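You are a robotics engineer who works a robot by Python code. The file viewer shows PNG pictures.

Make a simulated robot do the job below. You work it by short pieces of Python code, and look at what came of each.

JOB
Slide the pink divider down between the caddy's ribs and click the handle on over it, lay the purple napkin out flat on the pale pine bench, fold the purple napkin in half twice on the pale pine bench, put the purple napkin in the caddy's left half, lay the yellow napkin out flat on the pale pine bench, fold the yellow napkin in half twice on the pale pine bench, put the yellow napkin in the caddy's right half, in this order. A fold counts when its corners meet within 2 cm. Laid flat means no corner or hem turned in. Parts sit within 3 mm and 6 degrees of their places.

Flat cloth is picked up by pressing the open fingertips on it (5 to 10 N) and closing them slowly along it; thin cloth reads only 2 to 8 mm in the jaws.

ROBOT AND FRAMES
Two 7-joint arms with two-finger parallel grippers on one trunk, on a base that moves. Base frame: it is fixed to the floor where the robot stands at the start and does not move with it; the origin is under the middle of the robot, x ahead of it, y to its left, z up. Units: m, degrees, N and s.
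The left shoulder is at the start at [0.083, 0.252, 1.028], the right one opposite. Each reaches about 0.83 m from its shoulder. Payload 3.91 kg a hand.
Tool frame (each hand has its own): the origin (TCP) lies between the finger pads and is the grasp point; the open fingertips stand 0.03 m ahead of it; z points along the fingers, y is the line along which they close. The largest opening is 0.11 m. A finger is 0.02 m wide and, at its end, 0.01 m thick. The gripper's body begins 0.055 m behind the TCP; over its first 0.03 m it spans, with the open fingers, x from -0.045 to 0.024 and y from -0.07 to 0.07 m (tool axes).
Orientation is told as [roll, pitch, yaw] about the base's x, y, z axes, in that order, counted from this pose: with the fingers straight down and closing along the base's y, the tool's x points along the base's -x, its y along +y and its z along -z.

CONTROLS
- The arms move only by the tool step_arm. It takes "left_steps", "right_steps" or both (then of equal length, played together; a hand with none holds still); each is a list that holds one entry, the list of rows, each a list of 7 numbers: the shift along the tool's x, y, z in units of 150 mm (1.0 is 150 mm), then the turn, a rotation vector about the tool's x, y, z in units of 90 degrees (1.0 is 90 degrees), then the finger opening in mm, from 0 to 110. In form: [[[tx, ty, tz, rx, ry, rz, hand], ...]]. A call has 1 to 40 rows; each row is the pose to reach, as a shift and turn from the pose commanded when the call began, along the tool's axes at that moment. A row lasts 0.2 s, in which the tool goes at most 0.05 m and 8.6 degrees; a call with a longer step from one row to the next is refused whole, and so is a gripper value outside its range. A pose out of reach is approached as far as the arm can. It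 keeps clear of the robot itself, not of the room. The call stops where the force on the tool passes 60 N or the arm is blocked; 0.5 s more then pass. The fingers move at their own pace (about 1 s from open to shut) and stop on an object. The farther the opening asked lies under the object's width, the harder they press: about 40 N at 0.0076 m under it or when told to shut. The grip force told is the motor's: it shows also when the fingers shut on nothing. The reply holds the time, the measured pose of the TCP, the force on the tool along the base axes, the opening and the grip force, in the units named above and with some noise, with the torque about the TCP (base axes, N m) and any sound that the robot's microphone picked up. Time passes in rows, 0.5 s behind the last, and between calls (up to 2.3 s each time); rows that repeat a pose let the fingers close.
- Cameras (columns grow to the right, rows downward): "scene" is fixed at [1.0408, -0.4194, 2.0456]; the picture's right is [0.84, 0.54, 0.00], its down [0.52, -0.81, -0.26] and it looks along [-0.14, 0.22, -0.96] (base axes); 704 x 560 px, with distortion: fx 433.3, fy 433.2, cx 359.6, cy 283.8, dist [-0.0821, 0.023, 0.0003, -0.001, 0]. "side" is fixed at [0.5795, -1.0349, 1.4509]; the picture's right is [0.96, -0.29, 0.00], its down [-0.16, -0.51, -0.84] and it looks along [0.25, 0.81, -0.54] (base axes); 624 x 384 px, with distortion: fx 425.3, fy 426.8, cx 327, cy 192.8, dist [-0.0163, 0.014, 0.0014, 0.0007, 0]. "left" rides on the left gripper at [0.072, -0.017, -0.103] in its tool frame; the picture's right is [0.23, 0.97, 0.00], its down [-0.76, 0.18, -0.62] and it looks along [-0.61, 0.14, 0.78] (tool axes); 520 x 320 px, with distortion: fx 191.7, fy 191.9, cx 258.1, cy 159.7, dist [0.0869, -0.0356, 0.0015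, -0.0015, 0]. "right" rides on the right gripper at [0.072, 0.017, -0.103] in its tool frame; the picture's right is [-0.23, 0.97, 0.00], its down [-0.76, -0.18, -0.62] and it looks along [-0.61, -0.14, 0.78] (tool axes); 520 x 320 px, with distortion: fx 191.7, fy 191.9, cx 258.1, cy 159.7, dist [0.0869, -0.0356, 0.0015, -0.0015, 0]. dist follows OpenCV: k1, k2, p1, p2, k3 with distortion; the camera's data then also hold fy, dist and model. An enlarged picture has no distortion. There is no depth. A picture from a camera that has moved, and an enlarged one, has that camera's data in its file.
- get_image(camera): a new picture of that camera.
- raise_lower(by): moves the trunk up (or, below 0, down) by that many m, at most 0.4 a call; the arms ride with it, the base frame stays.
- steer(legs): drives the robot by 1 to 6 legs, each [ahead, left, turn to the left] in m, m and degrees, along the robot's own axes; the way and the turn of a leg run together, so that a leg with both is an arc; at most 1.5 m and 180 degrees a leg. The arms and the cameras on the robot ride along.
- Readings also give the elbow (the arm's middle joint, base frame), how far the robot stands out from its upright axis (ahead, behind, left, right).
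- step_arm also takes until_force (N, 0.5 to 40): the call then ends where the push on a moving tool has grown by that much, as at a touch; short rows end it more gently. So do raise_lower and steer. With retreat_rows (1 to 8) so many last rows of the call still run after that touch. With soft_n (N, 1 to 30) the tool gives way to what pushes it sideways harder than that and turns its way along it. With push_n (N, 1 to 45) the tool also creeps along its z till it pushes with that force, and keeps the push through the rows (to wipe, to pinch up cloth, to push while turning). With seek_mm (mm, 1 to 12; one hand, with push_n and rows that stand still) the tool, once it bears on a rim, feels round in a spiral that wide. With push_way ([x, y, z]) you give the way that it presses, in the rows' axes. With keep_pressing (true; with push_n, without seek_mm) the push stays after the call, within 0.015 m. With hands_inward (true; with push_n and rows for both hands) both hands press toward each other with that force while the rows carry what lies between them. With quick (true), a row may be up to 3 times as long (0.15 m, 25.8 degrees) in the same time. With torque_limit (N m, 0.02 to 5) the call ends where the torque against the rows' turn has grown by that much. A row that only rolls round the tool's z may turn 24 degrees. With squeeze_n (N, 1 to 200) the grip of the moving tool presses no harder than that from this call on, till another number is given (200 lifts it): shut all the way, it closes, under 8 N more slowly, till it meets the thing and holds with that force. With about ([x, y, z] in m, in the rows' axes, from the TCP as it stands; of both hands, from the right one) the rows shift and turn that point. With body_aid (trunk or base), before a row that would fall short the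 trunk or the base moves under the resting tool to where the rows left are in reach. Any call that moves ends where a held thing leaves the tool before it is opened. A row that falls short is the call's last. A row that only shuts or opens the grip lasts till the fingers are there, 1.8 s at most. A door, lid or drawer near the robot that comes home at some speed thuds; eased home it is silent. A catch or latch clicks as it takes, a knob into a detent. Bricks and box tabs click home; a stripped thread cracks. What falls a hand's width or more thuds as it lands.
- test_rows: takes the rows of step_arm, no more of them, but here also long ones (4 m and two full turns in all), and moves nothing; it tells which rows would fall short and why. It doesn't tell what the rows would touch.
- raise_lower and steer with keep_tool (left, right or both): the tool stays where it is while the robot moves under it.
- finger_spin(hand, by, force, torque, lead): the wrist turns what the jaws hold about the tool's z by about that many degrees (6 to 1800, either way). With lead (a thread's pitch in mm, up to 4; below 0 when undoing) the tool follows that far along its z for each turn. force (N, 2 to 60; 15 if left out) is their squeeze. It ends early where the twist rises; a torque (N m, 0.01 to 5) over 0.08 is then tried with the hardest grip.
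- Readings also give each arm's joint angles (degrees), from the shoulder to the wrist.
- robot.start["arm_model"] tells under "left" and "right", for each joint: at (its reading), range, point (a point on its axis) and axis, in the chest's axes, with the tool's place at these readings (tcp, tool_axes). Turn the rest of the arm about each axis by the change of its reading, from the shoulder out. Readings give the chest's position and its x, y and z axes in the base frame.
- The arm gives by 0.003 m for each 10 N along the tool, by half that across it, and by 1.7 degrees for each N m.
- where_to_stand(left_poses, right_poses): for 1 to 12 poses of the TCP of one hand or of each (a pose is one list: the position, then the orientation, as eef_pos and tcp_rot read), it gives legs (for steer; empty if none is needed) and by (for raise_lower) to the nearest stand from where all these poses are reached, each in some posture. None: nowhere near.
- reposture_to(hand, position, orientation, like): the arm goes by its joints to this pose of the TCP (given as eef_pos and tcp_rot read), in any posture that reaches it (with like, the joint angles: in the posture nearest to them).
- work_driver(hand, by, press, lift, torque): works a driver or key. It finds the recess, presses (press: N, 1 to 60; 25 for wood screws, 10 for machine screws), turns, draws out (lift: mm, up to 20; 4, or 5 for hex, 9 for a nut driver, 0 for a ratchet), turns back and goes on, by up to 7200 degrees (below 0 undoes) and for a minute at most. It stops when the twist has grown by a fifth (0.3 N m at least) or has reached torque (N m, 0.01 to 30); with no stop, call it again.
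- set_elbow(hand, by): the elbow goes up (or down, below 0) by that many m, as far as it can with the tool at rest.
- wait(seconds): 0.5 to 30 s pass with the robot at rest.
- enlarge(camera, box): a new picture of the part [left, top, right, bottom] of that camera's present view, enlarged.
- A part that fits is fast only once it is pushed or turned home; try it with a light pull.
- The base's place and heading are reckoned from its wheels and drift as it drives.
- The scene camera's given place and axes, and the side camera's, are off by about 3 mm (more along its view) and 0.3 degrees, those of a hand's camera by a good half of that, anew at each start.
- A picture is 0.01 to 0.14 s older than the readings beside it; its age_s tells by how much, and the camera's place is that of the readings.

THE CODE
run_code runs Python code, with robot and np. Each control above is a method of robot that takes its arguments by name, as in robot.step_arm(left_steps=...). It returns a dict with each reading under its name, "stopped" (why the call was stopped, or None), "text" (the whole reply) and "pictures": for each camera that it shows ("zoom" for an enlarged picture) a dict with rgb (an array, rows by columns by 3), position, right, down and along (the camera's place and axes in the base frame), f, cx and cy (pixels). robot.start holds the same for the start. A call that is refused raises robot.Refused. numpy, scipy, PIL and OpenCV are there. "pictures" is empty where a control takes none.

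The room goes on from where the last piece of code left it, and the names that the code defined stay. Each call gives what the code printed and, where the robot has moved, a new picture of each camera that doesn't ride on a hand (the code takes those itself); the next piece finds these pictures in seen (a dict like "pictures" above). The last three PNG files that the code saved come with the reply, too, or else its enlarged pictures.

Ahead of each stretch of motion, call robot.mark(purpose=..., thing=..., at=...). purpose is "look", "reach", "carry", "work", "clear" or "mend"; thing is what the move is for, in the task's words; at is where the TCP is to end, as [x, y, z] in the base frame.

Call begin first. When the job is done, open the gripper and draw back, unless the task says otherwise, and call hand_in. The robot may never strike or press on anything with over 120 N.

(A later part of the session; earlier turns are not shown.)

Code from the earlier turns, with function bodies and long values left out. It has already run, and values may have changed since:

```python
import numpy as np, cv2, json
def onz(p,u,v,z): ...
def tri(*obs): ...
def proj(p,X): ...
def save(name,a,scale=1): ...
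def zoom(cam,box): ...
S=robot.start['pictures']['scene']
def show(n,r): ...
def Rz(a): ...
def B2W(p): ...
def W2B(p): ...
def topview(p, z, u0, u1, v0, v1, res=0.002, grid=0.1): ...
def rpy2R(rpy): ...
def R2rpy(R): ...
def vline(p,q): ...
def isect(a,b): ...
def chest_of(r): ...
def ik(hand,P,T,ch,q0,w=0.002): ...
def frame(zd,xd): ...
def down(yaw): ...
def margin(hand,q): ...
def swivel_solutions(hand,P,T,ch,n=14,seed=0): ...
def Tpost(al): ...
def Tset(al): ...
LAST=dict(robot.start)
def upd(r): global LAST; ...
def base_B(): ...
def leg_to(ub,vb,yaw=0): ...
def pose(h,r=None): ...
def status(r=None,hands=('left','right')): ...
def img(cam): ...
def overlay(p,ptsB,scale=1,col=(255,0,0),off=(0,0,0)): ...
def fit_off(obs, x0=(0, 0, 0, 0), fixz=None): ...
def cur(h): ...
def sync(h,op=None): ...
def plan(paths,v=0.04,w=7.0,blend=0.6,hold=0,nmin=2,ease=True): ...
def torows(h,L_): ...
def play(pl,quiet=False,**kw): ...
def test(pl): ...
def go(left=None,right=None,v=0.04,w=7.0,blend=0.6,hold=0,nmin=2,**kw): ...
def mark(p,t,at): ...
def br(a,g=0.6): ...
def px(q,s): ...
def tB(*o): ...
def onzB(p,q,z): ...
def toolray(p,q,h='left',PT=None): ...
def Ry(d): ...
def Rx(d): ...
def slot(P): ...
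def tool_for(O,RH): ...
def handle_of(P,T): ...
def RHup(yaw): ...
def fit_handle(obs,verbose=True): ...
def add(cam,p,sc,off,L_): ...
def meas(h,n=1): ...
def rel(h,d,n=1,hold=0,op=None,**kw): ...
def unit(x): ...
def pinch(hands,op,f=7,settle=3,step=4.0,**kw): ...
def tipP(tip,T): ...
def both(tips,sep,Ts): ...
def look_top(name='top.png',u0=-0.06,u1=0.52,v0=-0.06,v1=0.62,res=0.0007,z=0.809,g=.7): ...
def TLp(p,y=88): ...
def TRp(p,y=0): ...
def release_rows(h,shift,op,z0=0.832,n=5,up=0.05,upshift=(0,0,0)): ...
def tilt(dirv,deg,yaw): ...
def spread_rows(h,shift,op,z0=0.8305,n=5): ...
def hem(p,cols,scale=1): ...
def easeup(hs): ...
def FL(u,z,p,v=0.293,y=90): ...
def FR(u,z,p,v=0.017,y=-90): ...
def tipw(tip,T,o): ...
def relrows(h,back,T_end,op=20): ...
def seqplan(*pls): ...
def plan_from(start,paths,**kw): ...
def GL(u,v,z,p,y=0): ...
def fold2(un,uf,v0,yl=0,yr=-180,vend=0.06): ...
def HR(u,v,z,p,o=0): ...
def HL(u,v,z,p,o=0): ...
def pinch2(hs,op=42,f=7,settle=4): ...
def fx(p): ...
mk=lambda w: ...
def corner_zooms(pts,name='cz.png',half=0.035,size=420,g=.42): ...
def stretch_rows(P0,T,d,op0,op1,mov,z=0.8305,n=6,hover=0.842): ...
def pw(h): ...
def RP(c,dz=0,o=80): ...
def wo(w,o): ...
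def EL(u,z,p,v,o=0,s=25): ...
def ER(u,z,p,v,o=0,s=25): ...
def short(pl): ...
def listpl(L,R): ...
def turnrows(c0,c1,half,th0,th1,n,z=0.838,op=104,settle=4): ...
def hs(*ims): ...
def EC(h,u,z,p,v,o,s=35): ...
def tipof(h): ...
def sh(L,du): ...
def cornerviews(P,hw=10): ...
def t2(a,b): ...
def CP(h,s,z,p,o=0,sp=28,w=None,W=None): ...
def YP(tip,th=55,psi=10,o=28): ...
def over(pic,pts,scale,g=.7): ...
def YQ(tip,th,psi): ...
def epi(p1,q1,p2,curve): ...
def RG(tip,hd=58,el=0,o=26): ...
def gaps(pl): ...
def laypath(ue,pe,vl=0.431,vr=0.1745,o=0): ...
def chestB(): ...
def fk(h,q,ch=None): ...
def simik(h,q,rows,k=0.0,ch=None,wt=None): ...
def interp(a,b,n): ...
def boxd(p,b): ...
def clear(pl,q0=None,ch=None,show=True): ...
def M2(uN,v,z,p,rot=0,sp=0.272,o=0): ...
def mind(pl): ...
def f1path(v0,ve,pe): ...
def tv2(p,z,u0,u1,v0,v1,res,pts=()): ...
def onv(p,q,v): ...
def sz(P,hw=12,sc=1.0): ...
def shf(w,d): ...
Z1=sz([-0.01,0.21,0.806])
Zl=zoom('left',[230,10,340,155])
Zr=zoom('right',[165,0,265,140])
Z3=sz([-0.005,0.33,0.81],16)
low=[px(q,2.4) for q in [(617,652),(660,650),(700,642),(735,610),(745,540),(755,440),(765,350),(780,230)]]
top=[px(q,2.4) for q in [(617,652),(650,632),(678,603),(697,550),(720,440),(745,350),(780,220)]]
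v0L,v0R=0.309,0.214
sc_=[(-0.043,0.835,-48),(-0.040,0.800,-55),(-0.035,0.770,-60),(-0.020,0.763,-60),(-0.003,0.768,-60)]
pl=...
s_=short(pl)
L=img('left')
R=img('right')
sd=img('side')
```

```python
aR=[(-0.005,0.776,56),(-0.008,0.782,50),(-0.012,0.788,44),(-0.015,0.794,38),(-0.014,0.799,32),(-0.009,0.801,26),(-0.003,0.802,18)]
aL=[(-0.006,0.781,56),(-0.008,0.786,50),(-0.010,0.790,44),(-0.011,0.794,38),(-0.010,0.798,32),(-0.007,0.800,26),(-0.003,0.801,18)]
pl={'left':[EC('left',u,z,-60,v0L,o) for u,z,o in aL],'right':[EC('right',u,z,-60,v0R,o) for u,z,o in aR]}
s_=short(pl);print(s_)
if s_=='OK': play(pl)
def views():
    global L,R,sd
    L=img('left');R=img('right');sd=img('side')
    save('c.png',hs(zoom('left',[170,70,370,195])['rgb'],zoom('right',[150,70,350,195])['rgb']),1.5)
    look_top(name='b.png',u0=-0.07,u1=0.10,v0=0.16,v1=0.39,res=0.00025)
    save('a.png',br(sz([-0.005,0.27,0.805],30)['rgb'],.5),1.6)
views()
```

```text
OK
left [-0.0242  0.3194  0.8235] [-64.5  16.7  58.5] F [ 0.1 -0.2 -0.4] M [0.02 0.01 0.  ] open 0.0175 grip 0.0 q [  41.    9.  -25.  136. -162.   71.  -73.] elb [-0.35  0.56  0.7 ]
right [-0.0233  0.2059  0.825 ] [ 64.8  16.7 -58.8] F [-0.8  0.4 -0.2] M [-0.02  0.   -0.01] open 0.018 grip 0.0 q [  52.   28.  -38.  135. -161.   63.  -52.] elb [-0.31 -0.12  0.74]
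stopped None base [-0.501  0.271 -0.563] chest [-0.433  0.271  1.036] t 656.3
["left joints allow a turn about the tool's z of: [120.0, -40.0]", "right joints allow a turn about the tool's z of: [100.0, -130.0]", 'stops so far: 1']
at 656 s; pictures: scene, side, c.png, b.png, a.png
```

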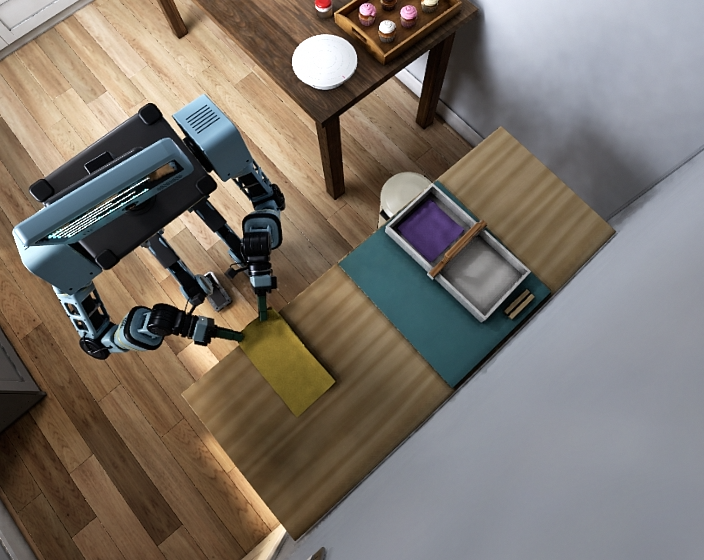

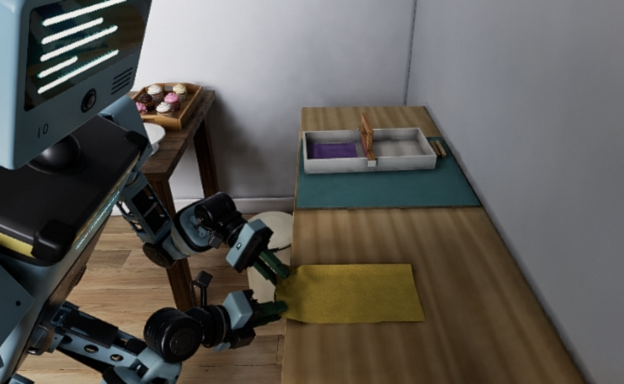

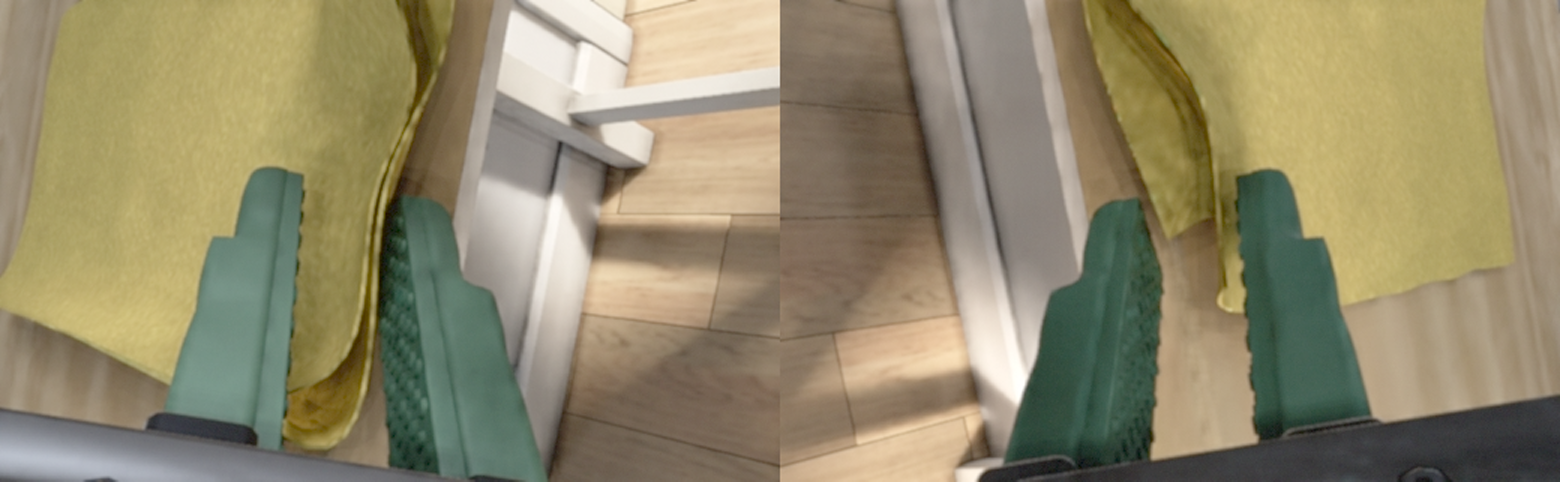

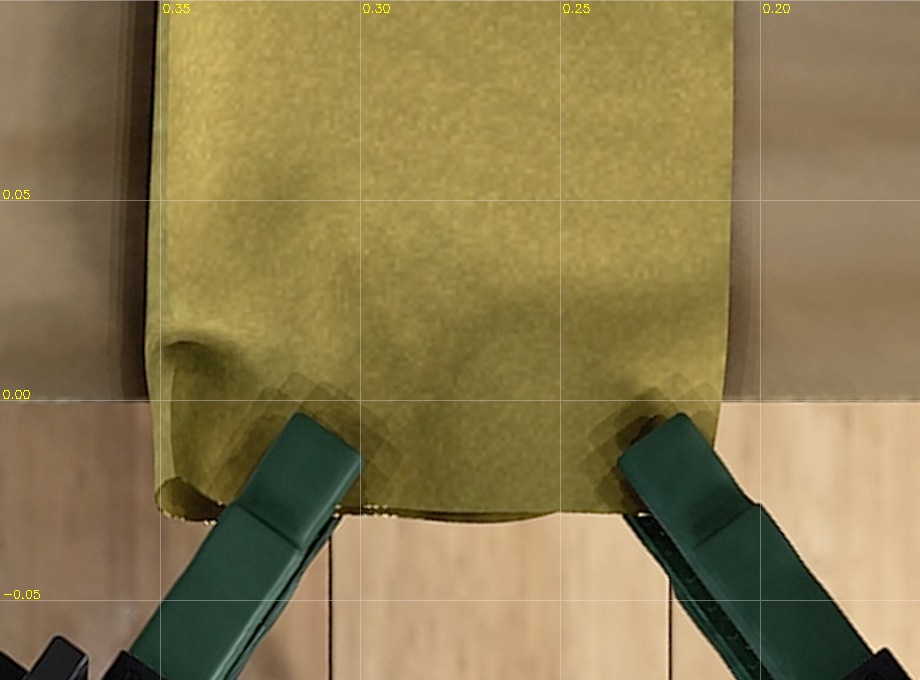

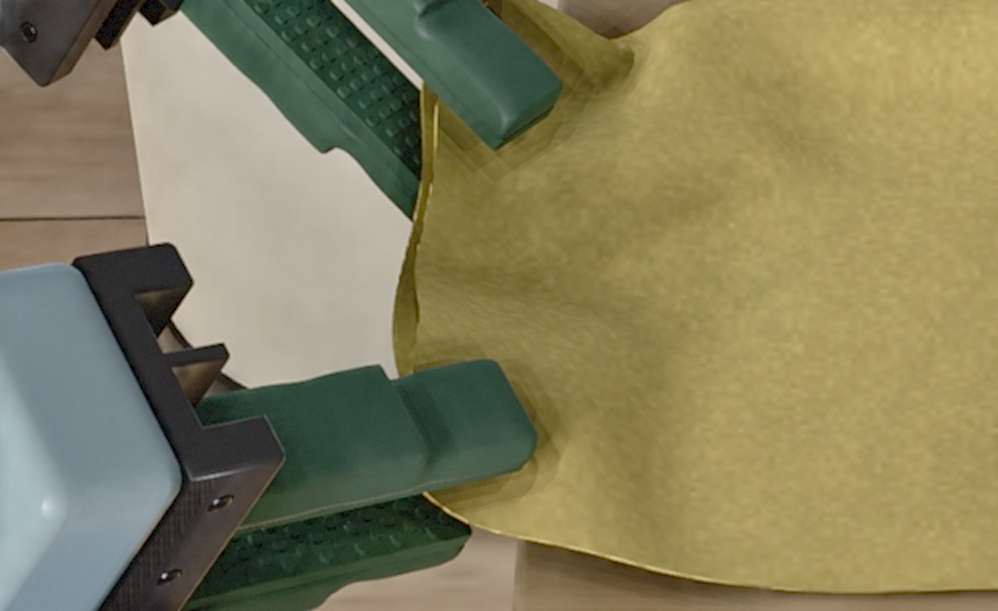

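```python
Zr=zoom('right',[205,95,295,160]);P,T=pose('right');o=LAST['right_opening']
pad=[P+T@np.array([x,-o/2,z]) for x,z in ((0.01,0.0285),(-0.01,0.0285),(0.01,0.015),(-0.01,0.015))]
save('a.png',over(Zr,pad,2.4,.55))
save('b.png',hs(L['rgb'],R['rgb']),1.5)
Z1=sz([-0.012,0.215,0.80],10);save('c.png',over(Z1,pad,2,.4))
print(np.round(pad,4))
for z in (0.80,0.805,0.81,0.815): print(z,np.round(onzB(R,(150+(1170-780)/1.5*200/520,70+238/1.5*200/520),z),4))
```

```text
[[-0.0125  0.2305  0.8085]
 [-0.0026  0.2141  0.8027]
 [-0.0221  0.2227  0.814 ]
 [-0.0122  0.2063  0.8082]]
0.8 [-0.0001  0.2236  0.8   ]
0.805 [-0.0063  0.2228  0.805 ]
0.81 [-0.0125  0.2219  0.81  ]
0.815 [-0.0187  0.2211  0.815 ]
at 656 s; pictures: a.png, b.png, c.png
```

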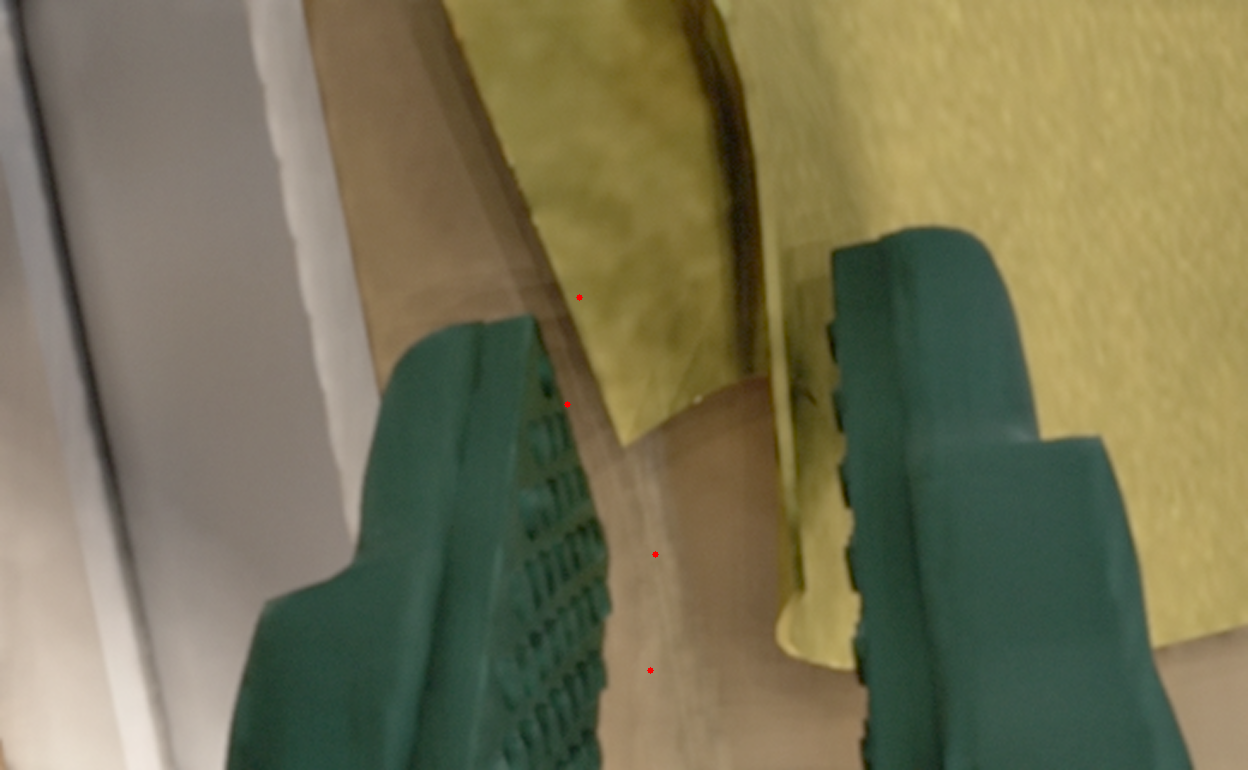

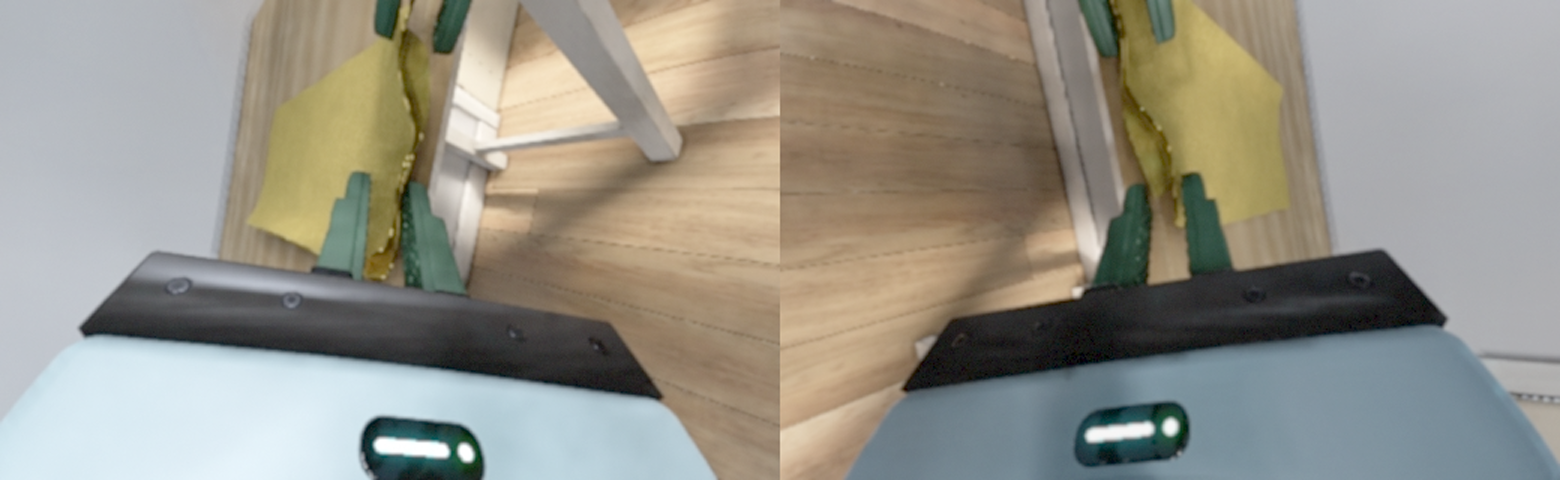

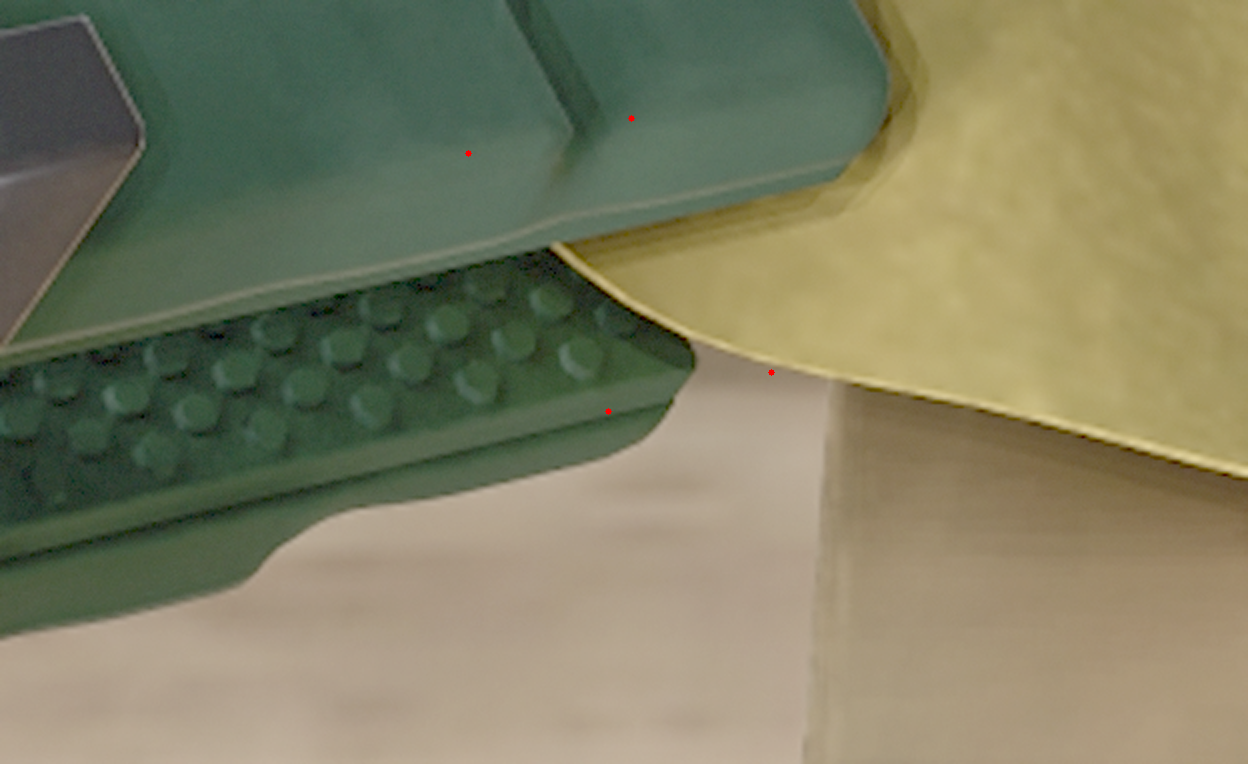

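```python
Zl=zoom('left',[235,0,325,60]);save('a.png',over(Zl,pad,2.4,.55))
Zr2=zoom('right',[195,0,285,70]);save('b.png',br(Zr2['rgb'],.55),2.4)
```

```text
at 656 s; pictures: a.png, b.png
```

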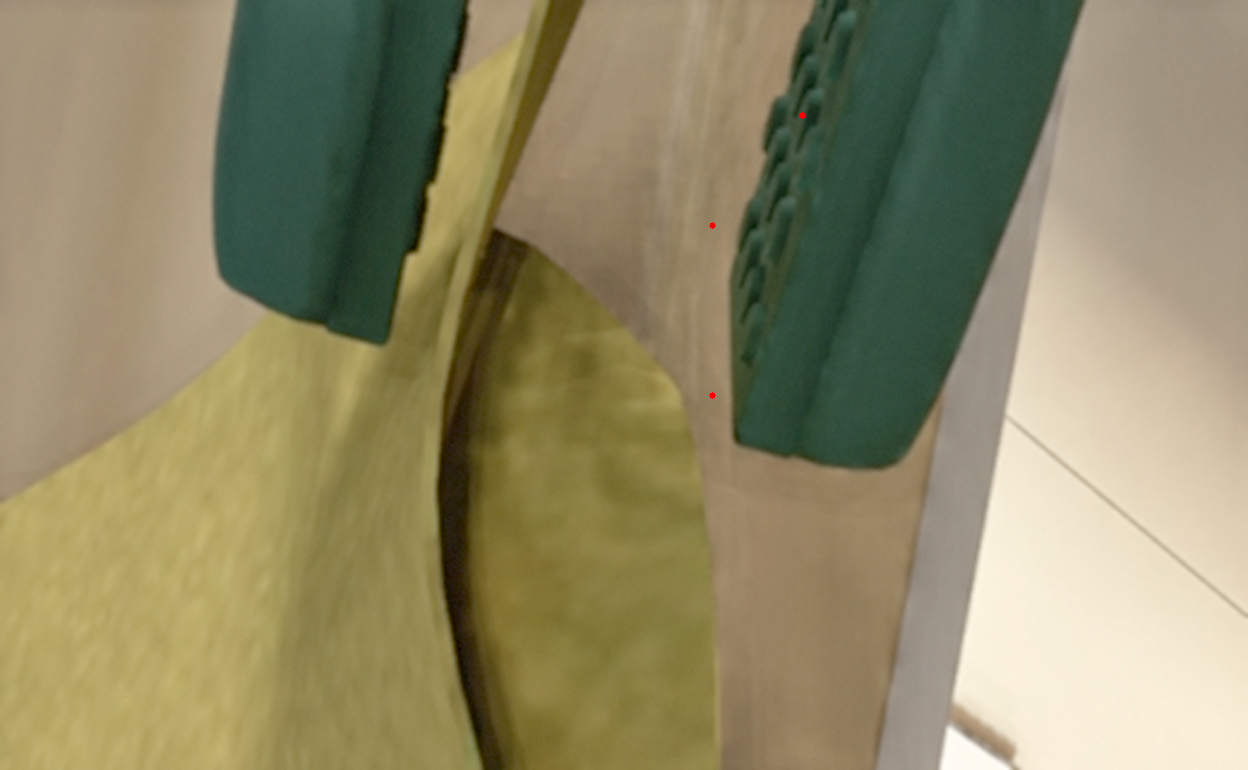

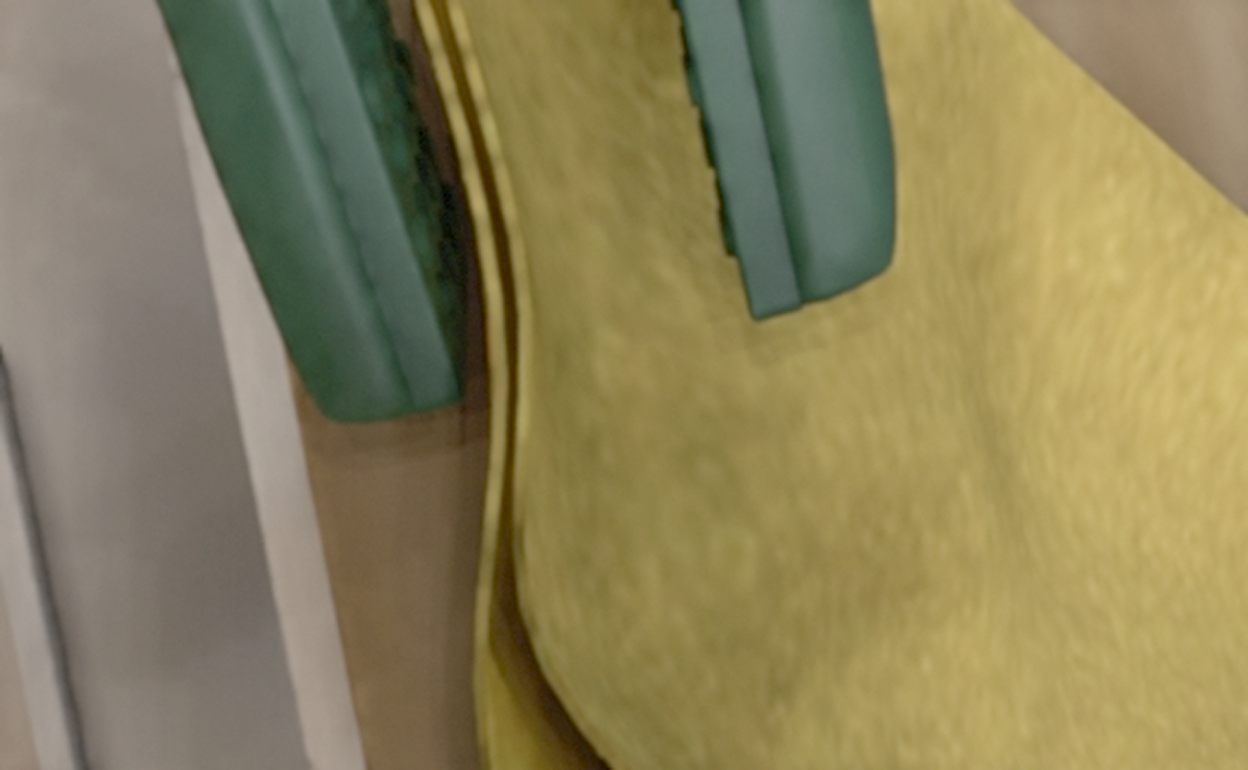

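```python
lp=[(-0.011,0.800,0.214,24),(-0.020,0.794,0.214,32),(-0.026,0.783,0.217,44),(-0.024,0.772,0.224,54),(-0.016,0.768,0.234,58),(-0.008,0.772,0.244,58),(-0.005,0.780,0.249,52),(-0.005,0.788,0.250,44),(-0.005,0.795,0.250,36),(-0.004,0.800,0.249,30)]
pl={'right':[EC('right',u,z,-60,v,o) for u,z,v,o in lp]}
s_=short(pl);print(s_,mind({'left':[cur('left')]*len(lp),'right':pl['right']}).min())
mark('mend','yellow napkin',pl['right'][-1][0])
if s_=='OK': play(pl)
views()
```

```text
right hand: row 7, 8, 9, 10 (row 7: joint 5 at its end ; short by 0.005 m and 0.0 degrees 0.077
at 656 s; pictures: scene, side, c.png, b.png, a.png
```

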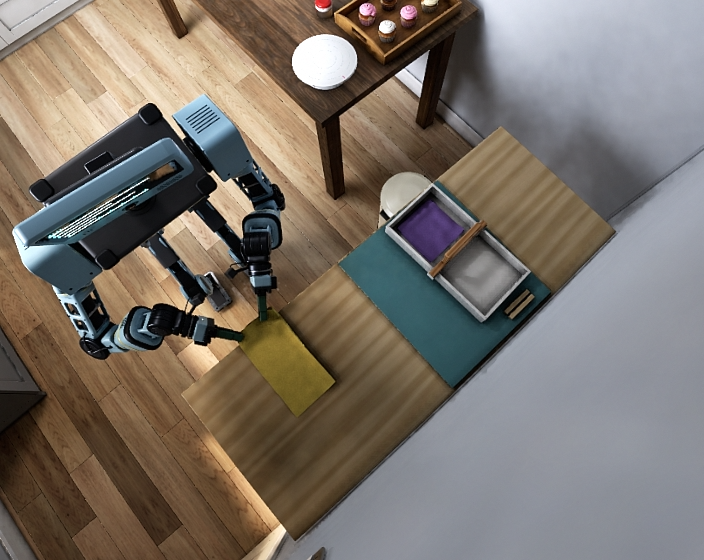

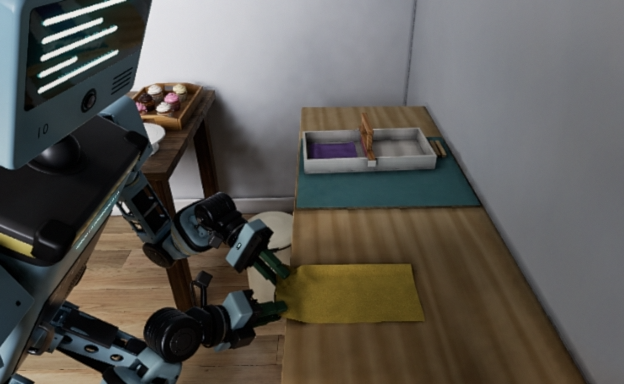

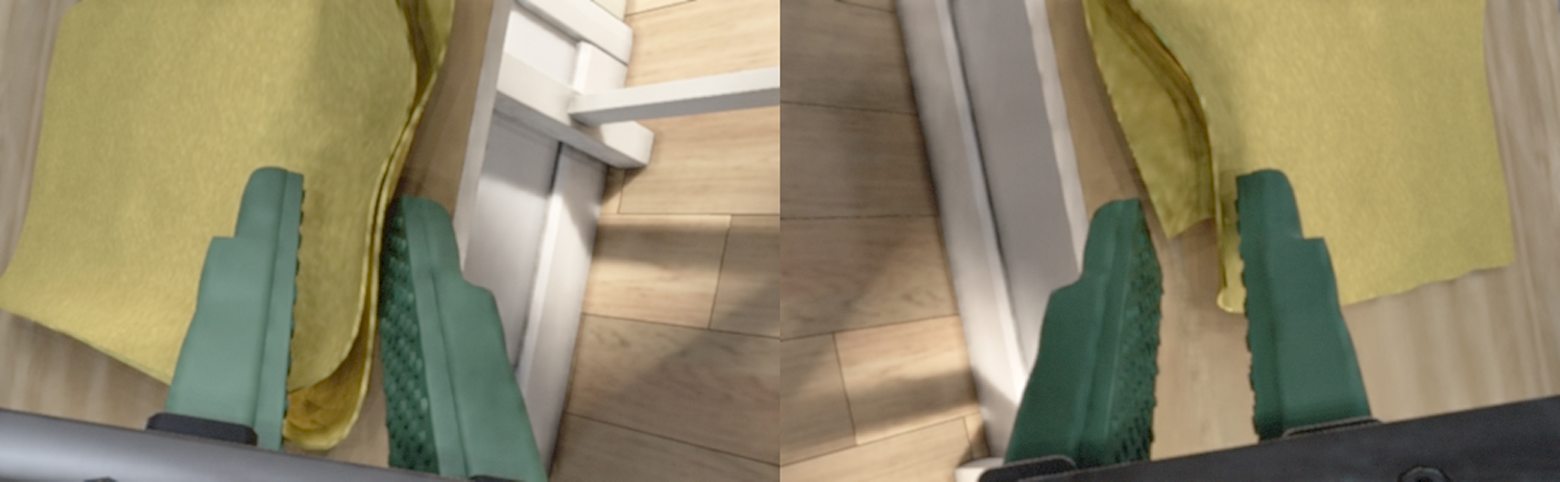

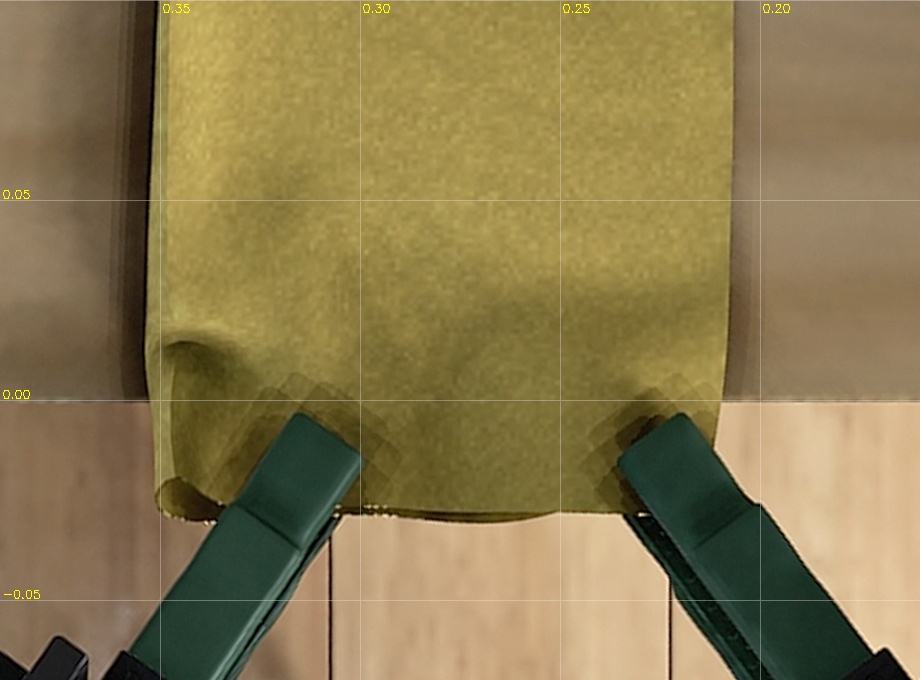

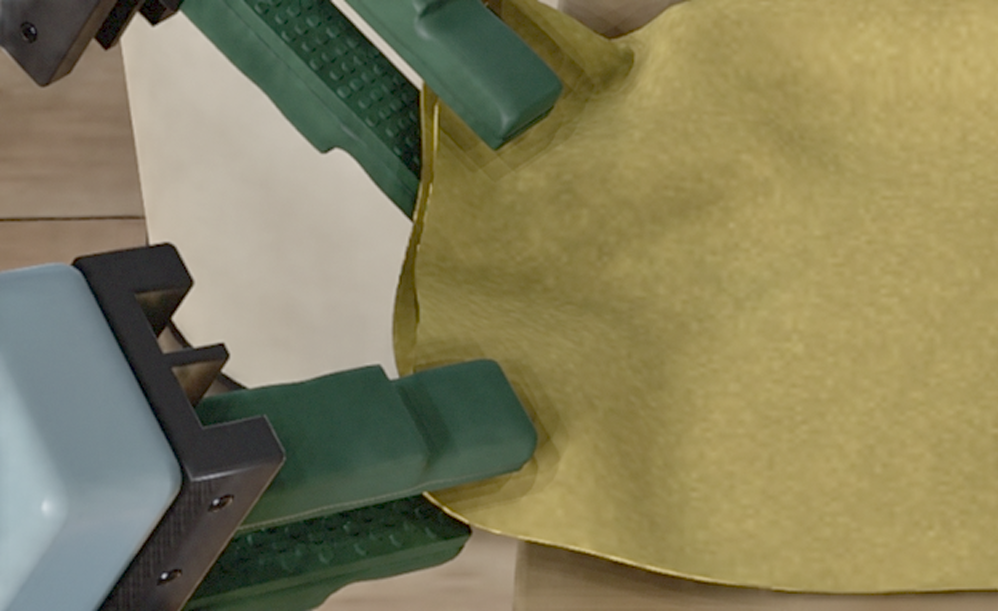

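```python
def loop(pe,se,vm):
    out=[]
    for i,(u,z,v,o) in enumerate(lp):
        f=min(1,i/5);out.append(EC('right',u,z,-60+(pe+60)*f,0.214+(v-0.214)*(vm-0.214)/0.036,o,35+(se-35)*f))
    return {'right':out}
for pe,se,vm in ((-60,35,0.243),(-57,35,0.248),(-60,39,0.248),(-60,30,0.248),(-58,38,0.248),(-62,42,0.248)):
    pl=loop(pe,se,vm);print(pe,se,vm,short(pl),mind({'left':[cur('left')]*len(lp),'right':pl['right']}).min())
```

```text
-60 35 0.243 OK 0.084
-57 35 0.248 OK 0.079
-60 39 0.248 OK 0.081
-60 30 0.248 right hand: row 4, 5, 6, 7, 8, 9, 10 (row 4: joint 5 at its end ; short by 0.011 m and 1.0 degrees 0.066
-58 38 0.248 OK 0.081
-62 42 0.248 OK 0.083
at 656 s; pictures: scene, side
```

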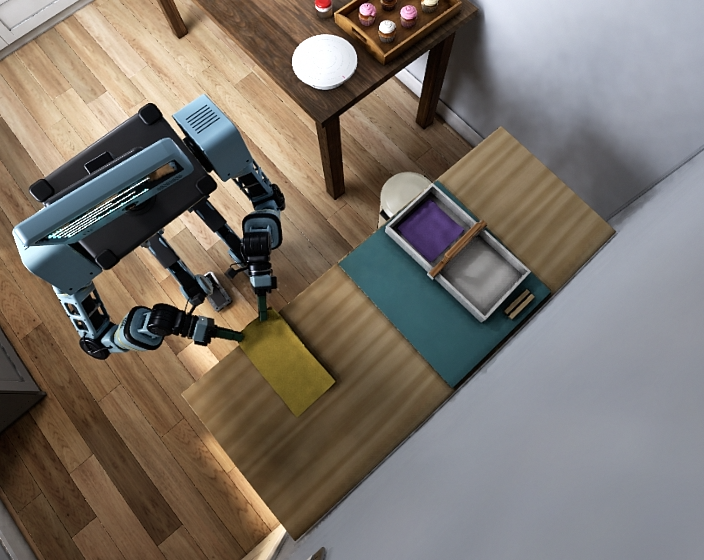

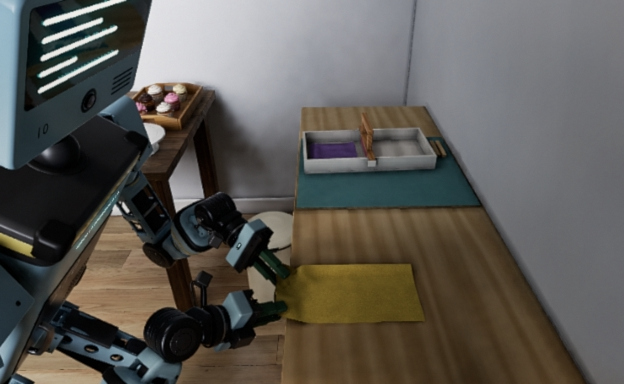

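```python
pl=loop(-60,39,0.248)
mark('mend','yellow napkin',pl['right'][-1][0])
play(pl)
views()
```

```text
right [-0.0211  0.2365  0.827 ] [ 65.9  18.5 -55. ] F [-0.3  0.3  0. ] M [ 0.01 -0.04  0.01] open 0.0301 grip 0.1 q [  54.   25.  -41.  133. -159.   61.  -53.] elb [-0.29 -0.1   0.74]
stopped None base [-0.501  0.271 -0.563] chest [-0.433  0.271  1.036] t 658.9
["right joints allow a turn about the tool's z of: [100.0, -140.0]", 'stops so far: 1']
at 659 s; pictures: scene, side, c.png, b.png, a.png
```

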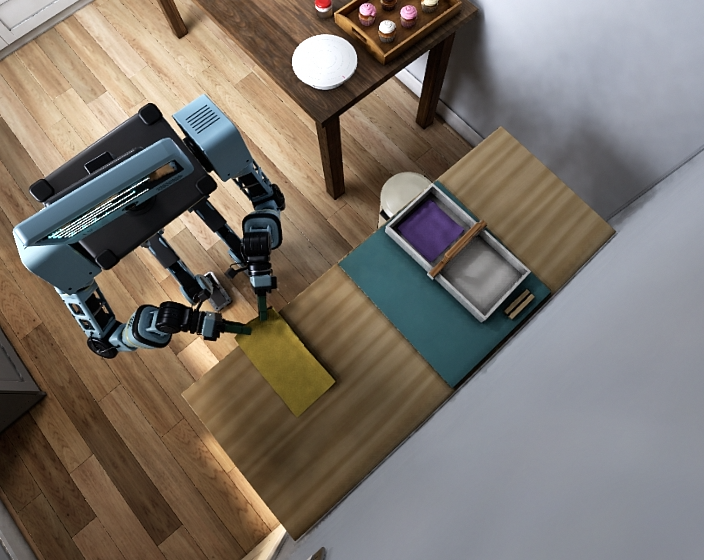

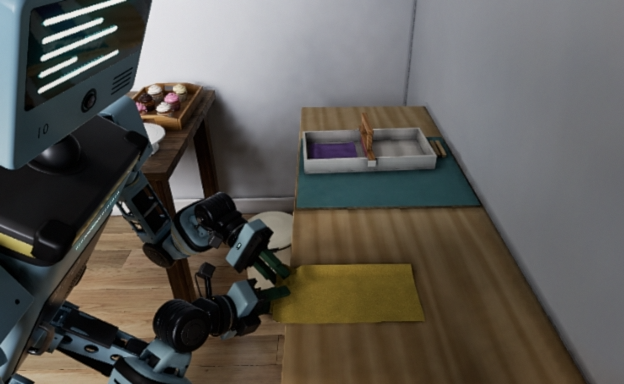

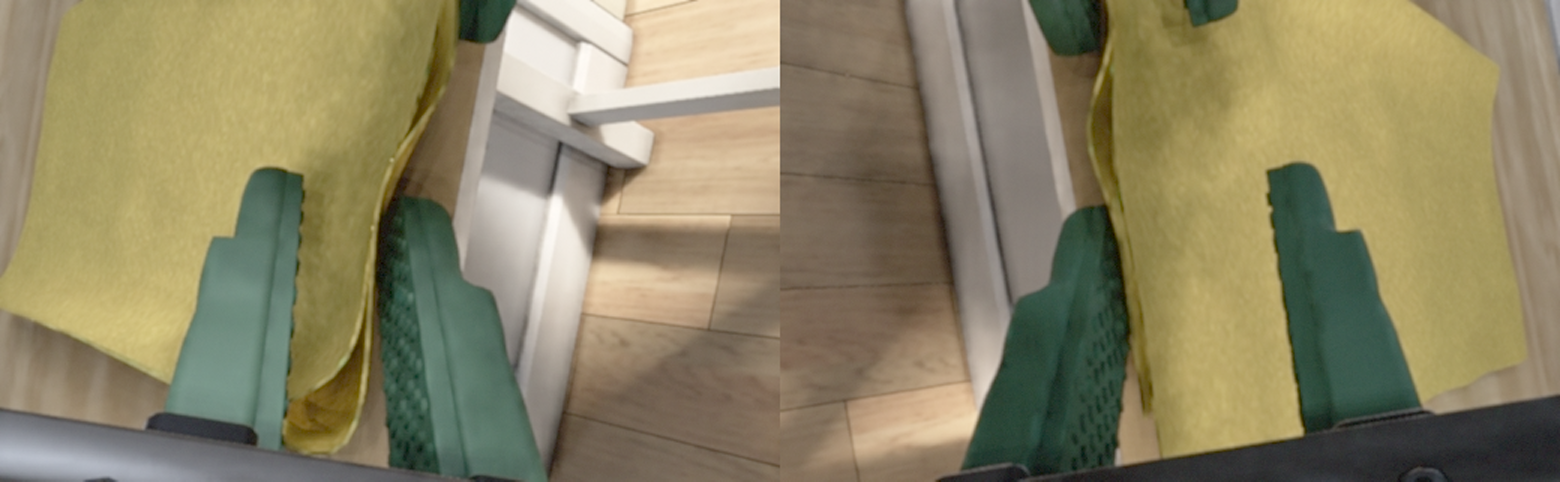

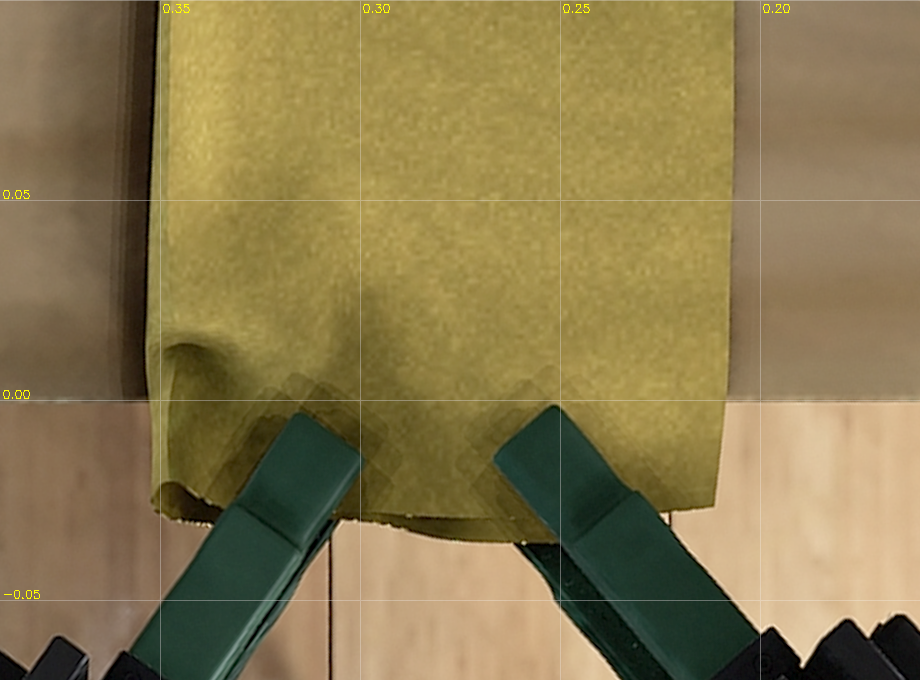

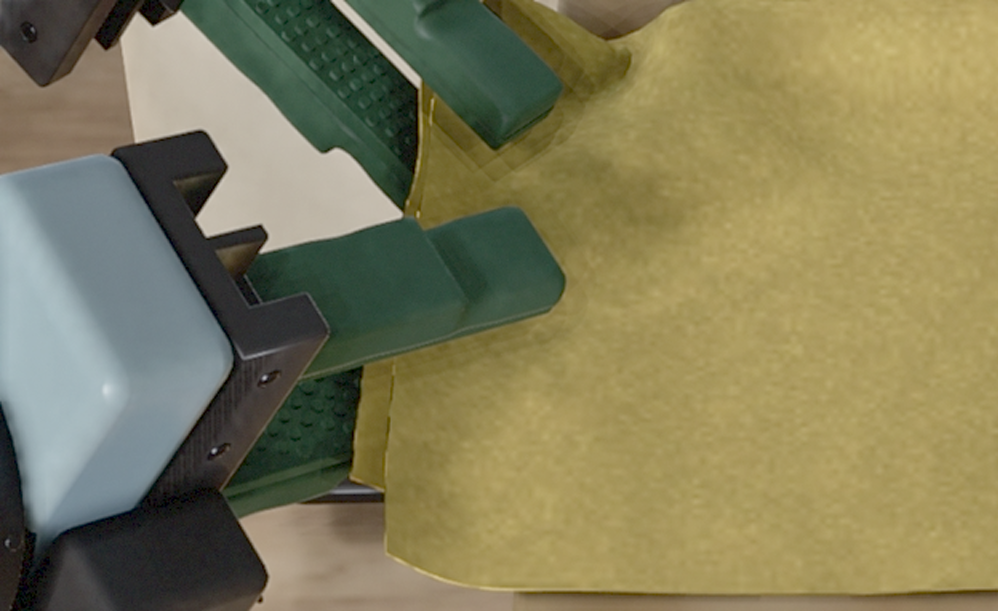

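```python
Z1=sz([-0.025,0.215,0.812],10);Zr=zoom('right',[200,140,290,200]);Zl=zoom('left',[250,0,340,60])
save('a.png',br(Z1['rgb'],.45),1.6);save('b.png',br(Zr['rgb'],.55),2);save('c.png',br(Zl['rgb'],.55),2)
```

```text
at 659 s; pictures: a.png, b.png, c.png
```

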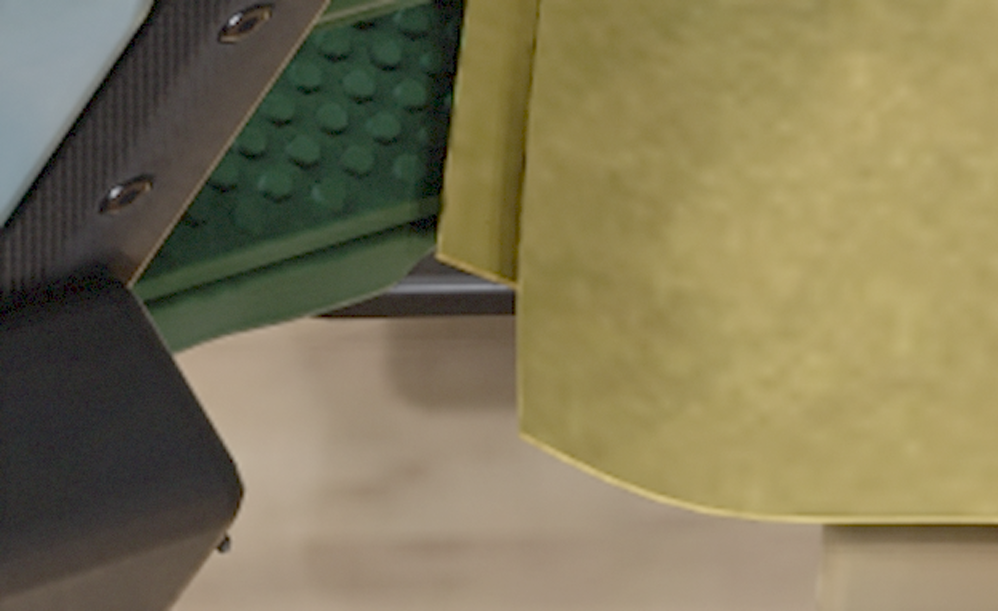

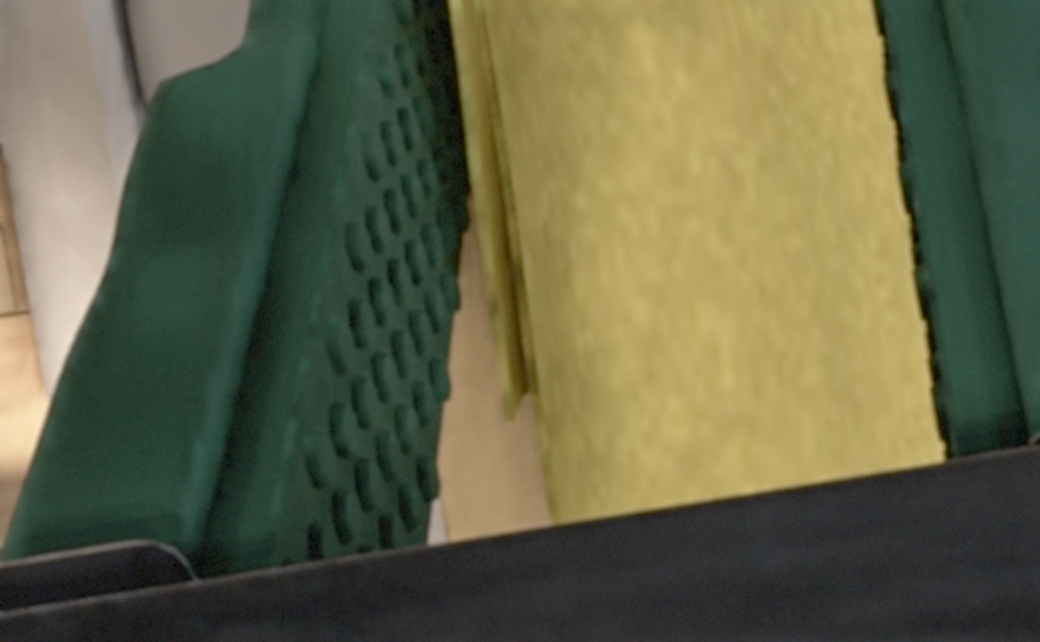

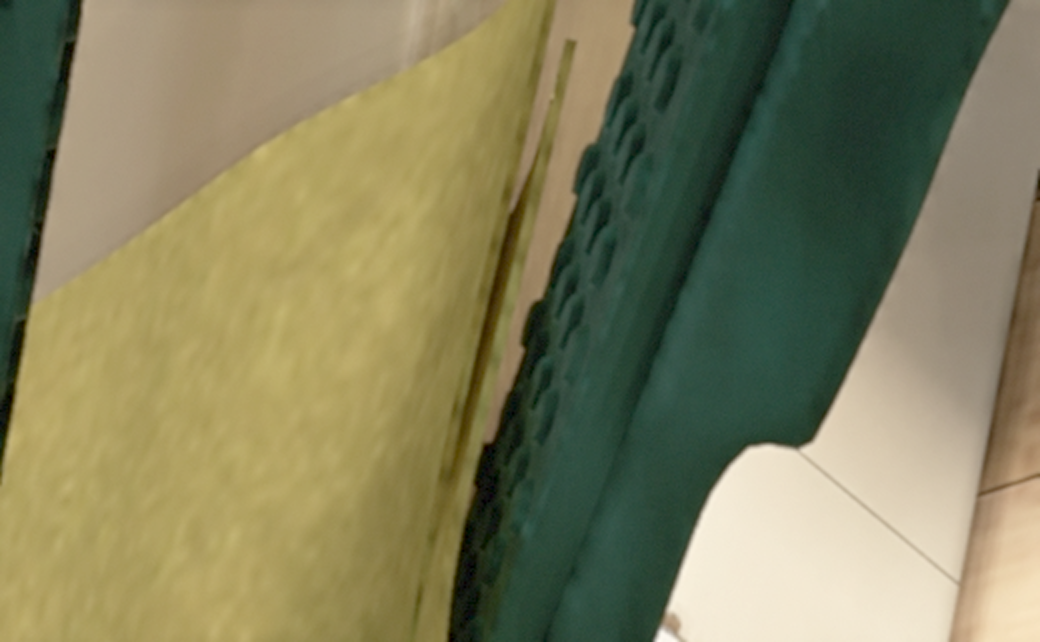

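```python
lo_s=(Z1,*px((437,257),1.6));lo_r=(Zr,*px((509,419),2));lo_l=(Zl,*px((570,40),2))
print('low s+r',tB(lo_s,lo_r),'s+l',tB(lo_s,lo_l),'r+l',tB(lo_r,lo_l))
c=proj(S,[B2W([-0.025,0.215,0.812])])[0];Zs=zoom('scene',[c[0]-12,c[1]-10,c[0]+12,c[1]+10]);save('a.png',br(Zs['rgb'],.45),1.2)
for v in (0.205,0.208,0.211): print(v,onv(Z1,px((520,435),1.6),v))
for v in (0.218,0.222,0.226,0.23): print(v,onv(Z1,px((437,257),1.6),v))
```

```text
low s+r (array([-0.0298,  0.2186,  0.8147]), [0.4, 0.4]) s+l (array([-0.0288,  0.2208,  0.8135]), [1.9, 1.9]) r+l (array([-0.0243,  0.2185,  0.8108]), [0.6, 0.6])
0.205 [-0.0226  0.205   0.8087]
0.208 [-0.0231  0.208   0.8053]
0.211 [-0.0236  0.211   0.8018]
0.218 [-0.03    0.218   0.8148]
0.222 [-0.0307  0.222   0.8104]
0.226 [-0.0314  0.226   0.8059]
0.23 [-0.0321  0.23    0.8015]
at 659 s; pictures: a.png
```

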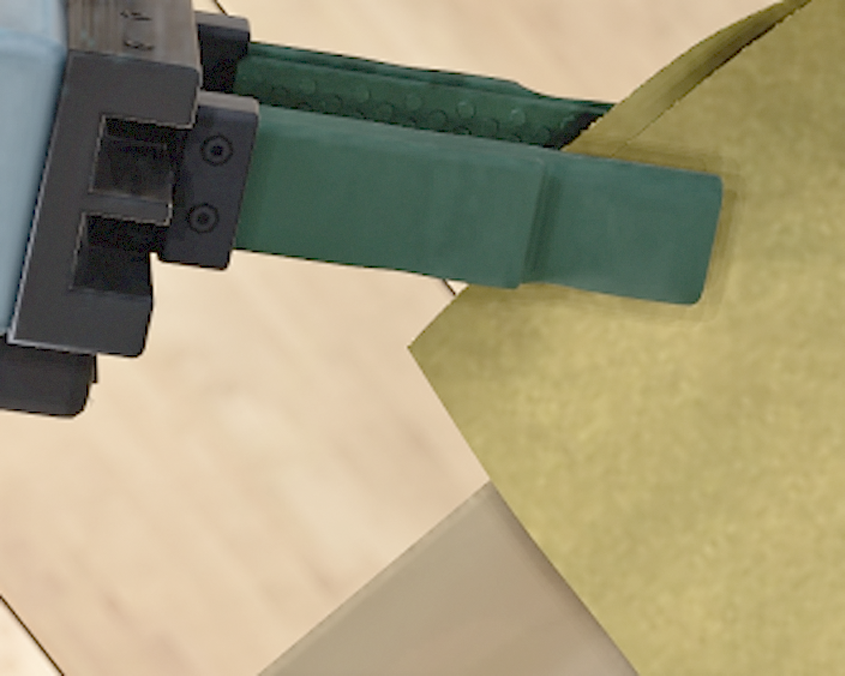

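```python
sl_=[(0.311,-0.003,14,0.245,28),(0.316,-0.003,14,0.241,28),(0.322,-0.004,14,0.236,24),(0.328,-0.005,14,0.231,24),(0.334,-0.005,14,0.227,20),(0.339,-0.005,14,0.224,20),(0.342,-0.005,14,0.222,20)]
pl={'left':[EC('left',u,0.801,-60,vl,ol) for vl,u,ol,vr,o_ in sl_],'right':[EC('right',-0.004,0.801,-60,vr,o_,39-4*i/6) for i,(vl,u,ol,vr,o_) in enumerate(sl_)]}
s_=short(pl);print(s_)
mark('reach','yellow napkin',pl['left'][-1][0])
if s_=='OK': play(pl)
views()
```

```text
OK
left [-0.0274  0.3489  0.8227] [-64.5  16.6  58.5] F [-0.1  0.2  0. ] M [-0.01  0.01  0.  ] open 0.0142 grip 0.0 q [  39.   13.  -21.  137. -156.   70.  -75.] elb [-0.36  0.59  0.7 ]
right [-0.025   0.2124  0.8238] [ 64.4  16.7 -59.1] F [-0.6  0.2  0.8] M [ 0.01  0.01 -0.02] open 0.0204 grip 0.1 q [  53.   27.  -39.  135. -162.   64.  -52.] elb [-0.3  -0.12  0.74]
stopped None base [-0.501  0.271 -0.563] chest [-0.433  0.271  1.036] t 660.8
["left joints allow a turn about the tool's z of: [140.0, -50.0]", "right joints allow a turn about the tool's z of: [100.0, -130.0]", 'stops so far: 1']
at 661 s; pictures: scene, side, c.png, b.png, a.png
```

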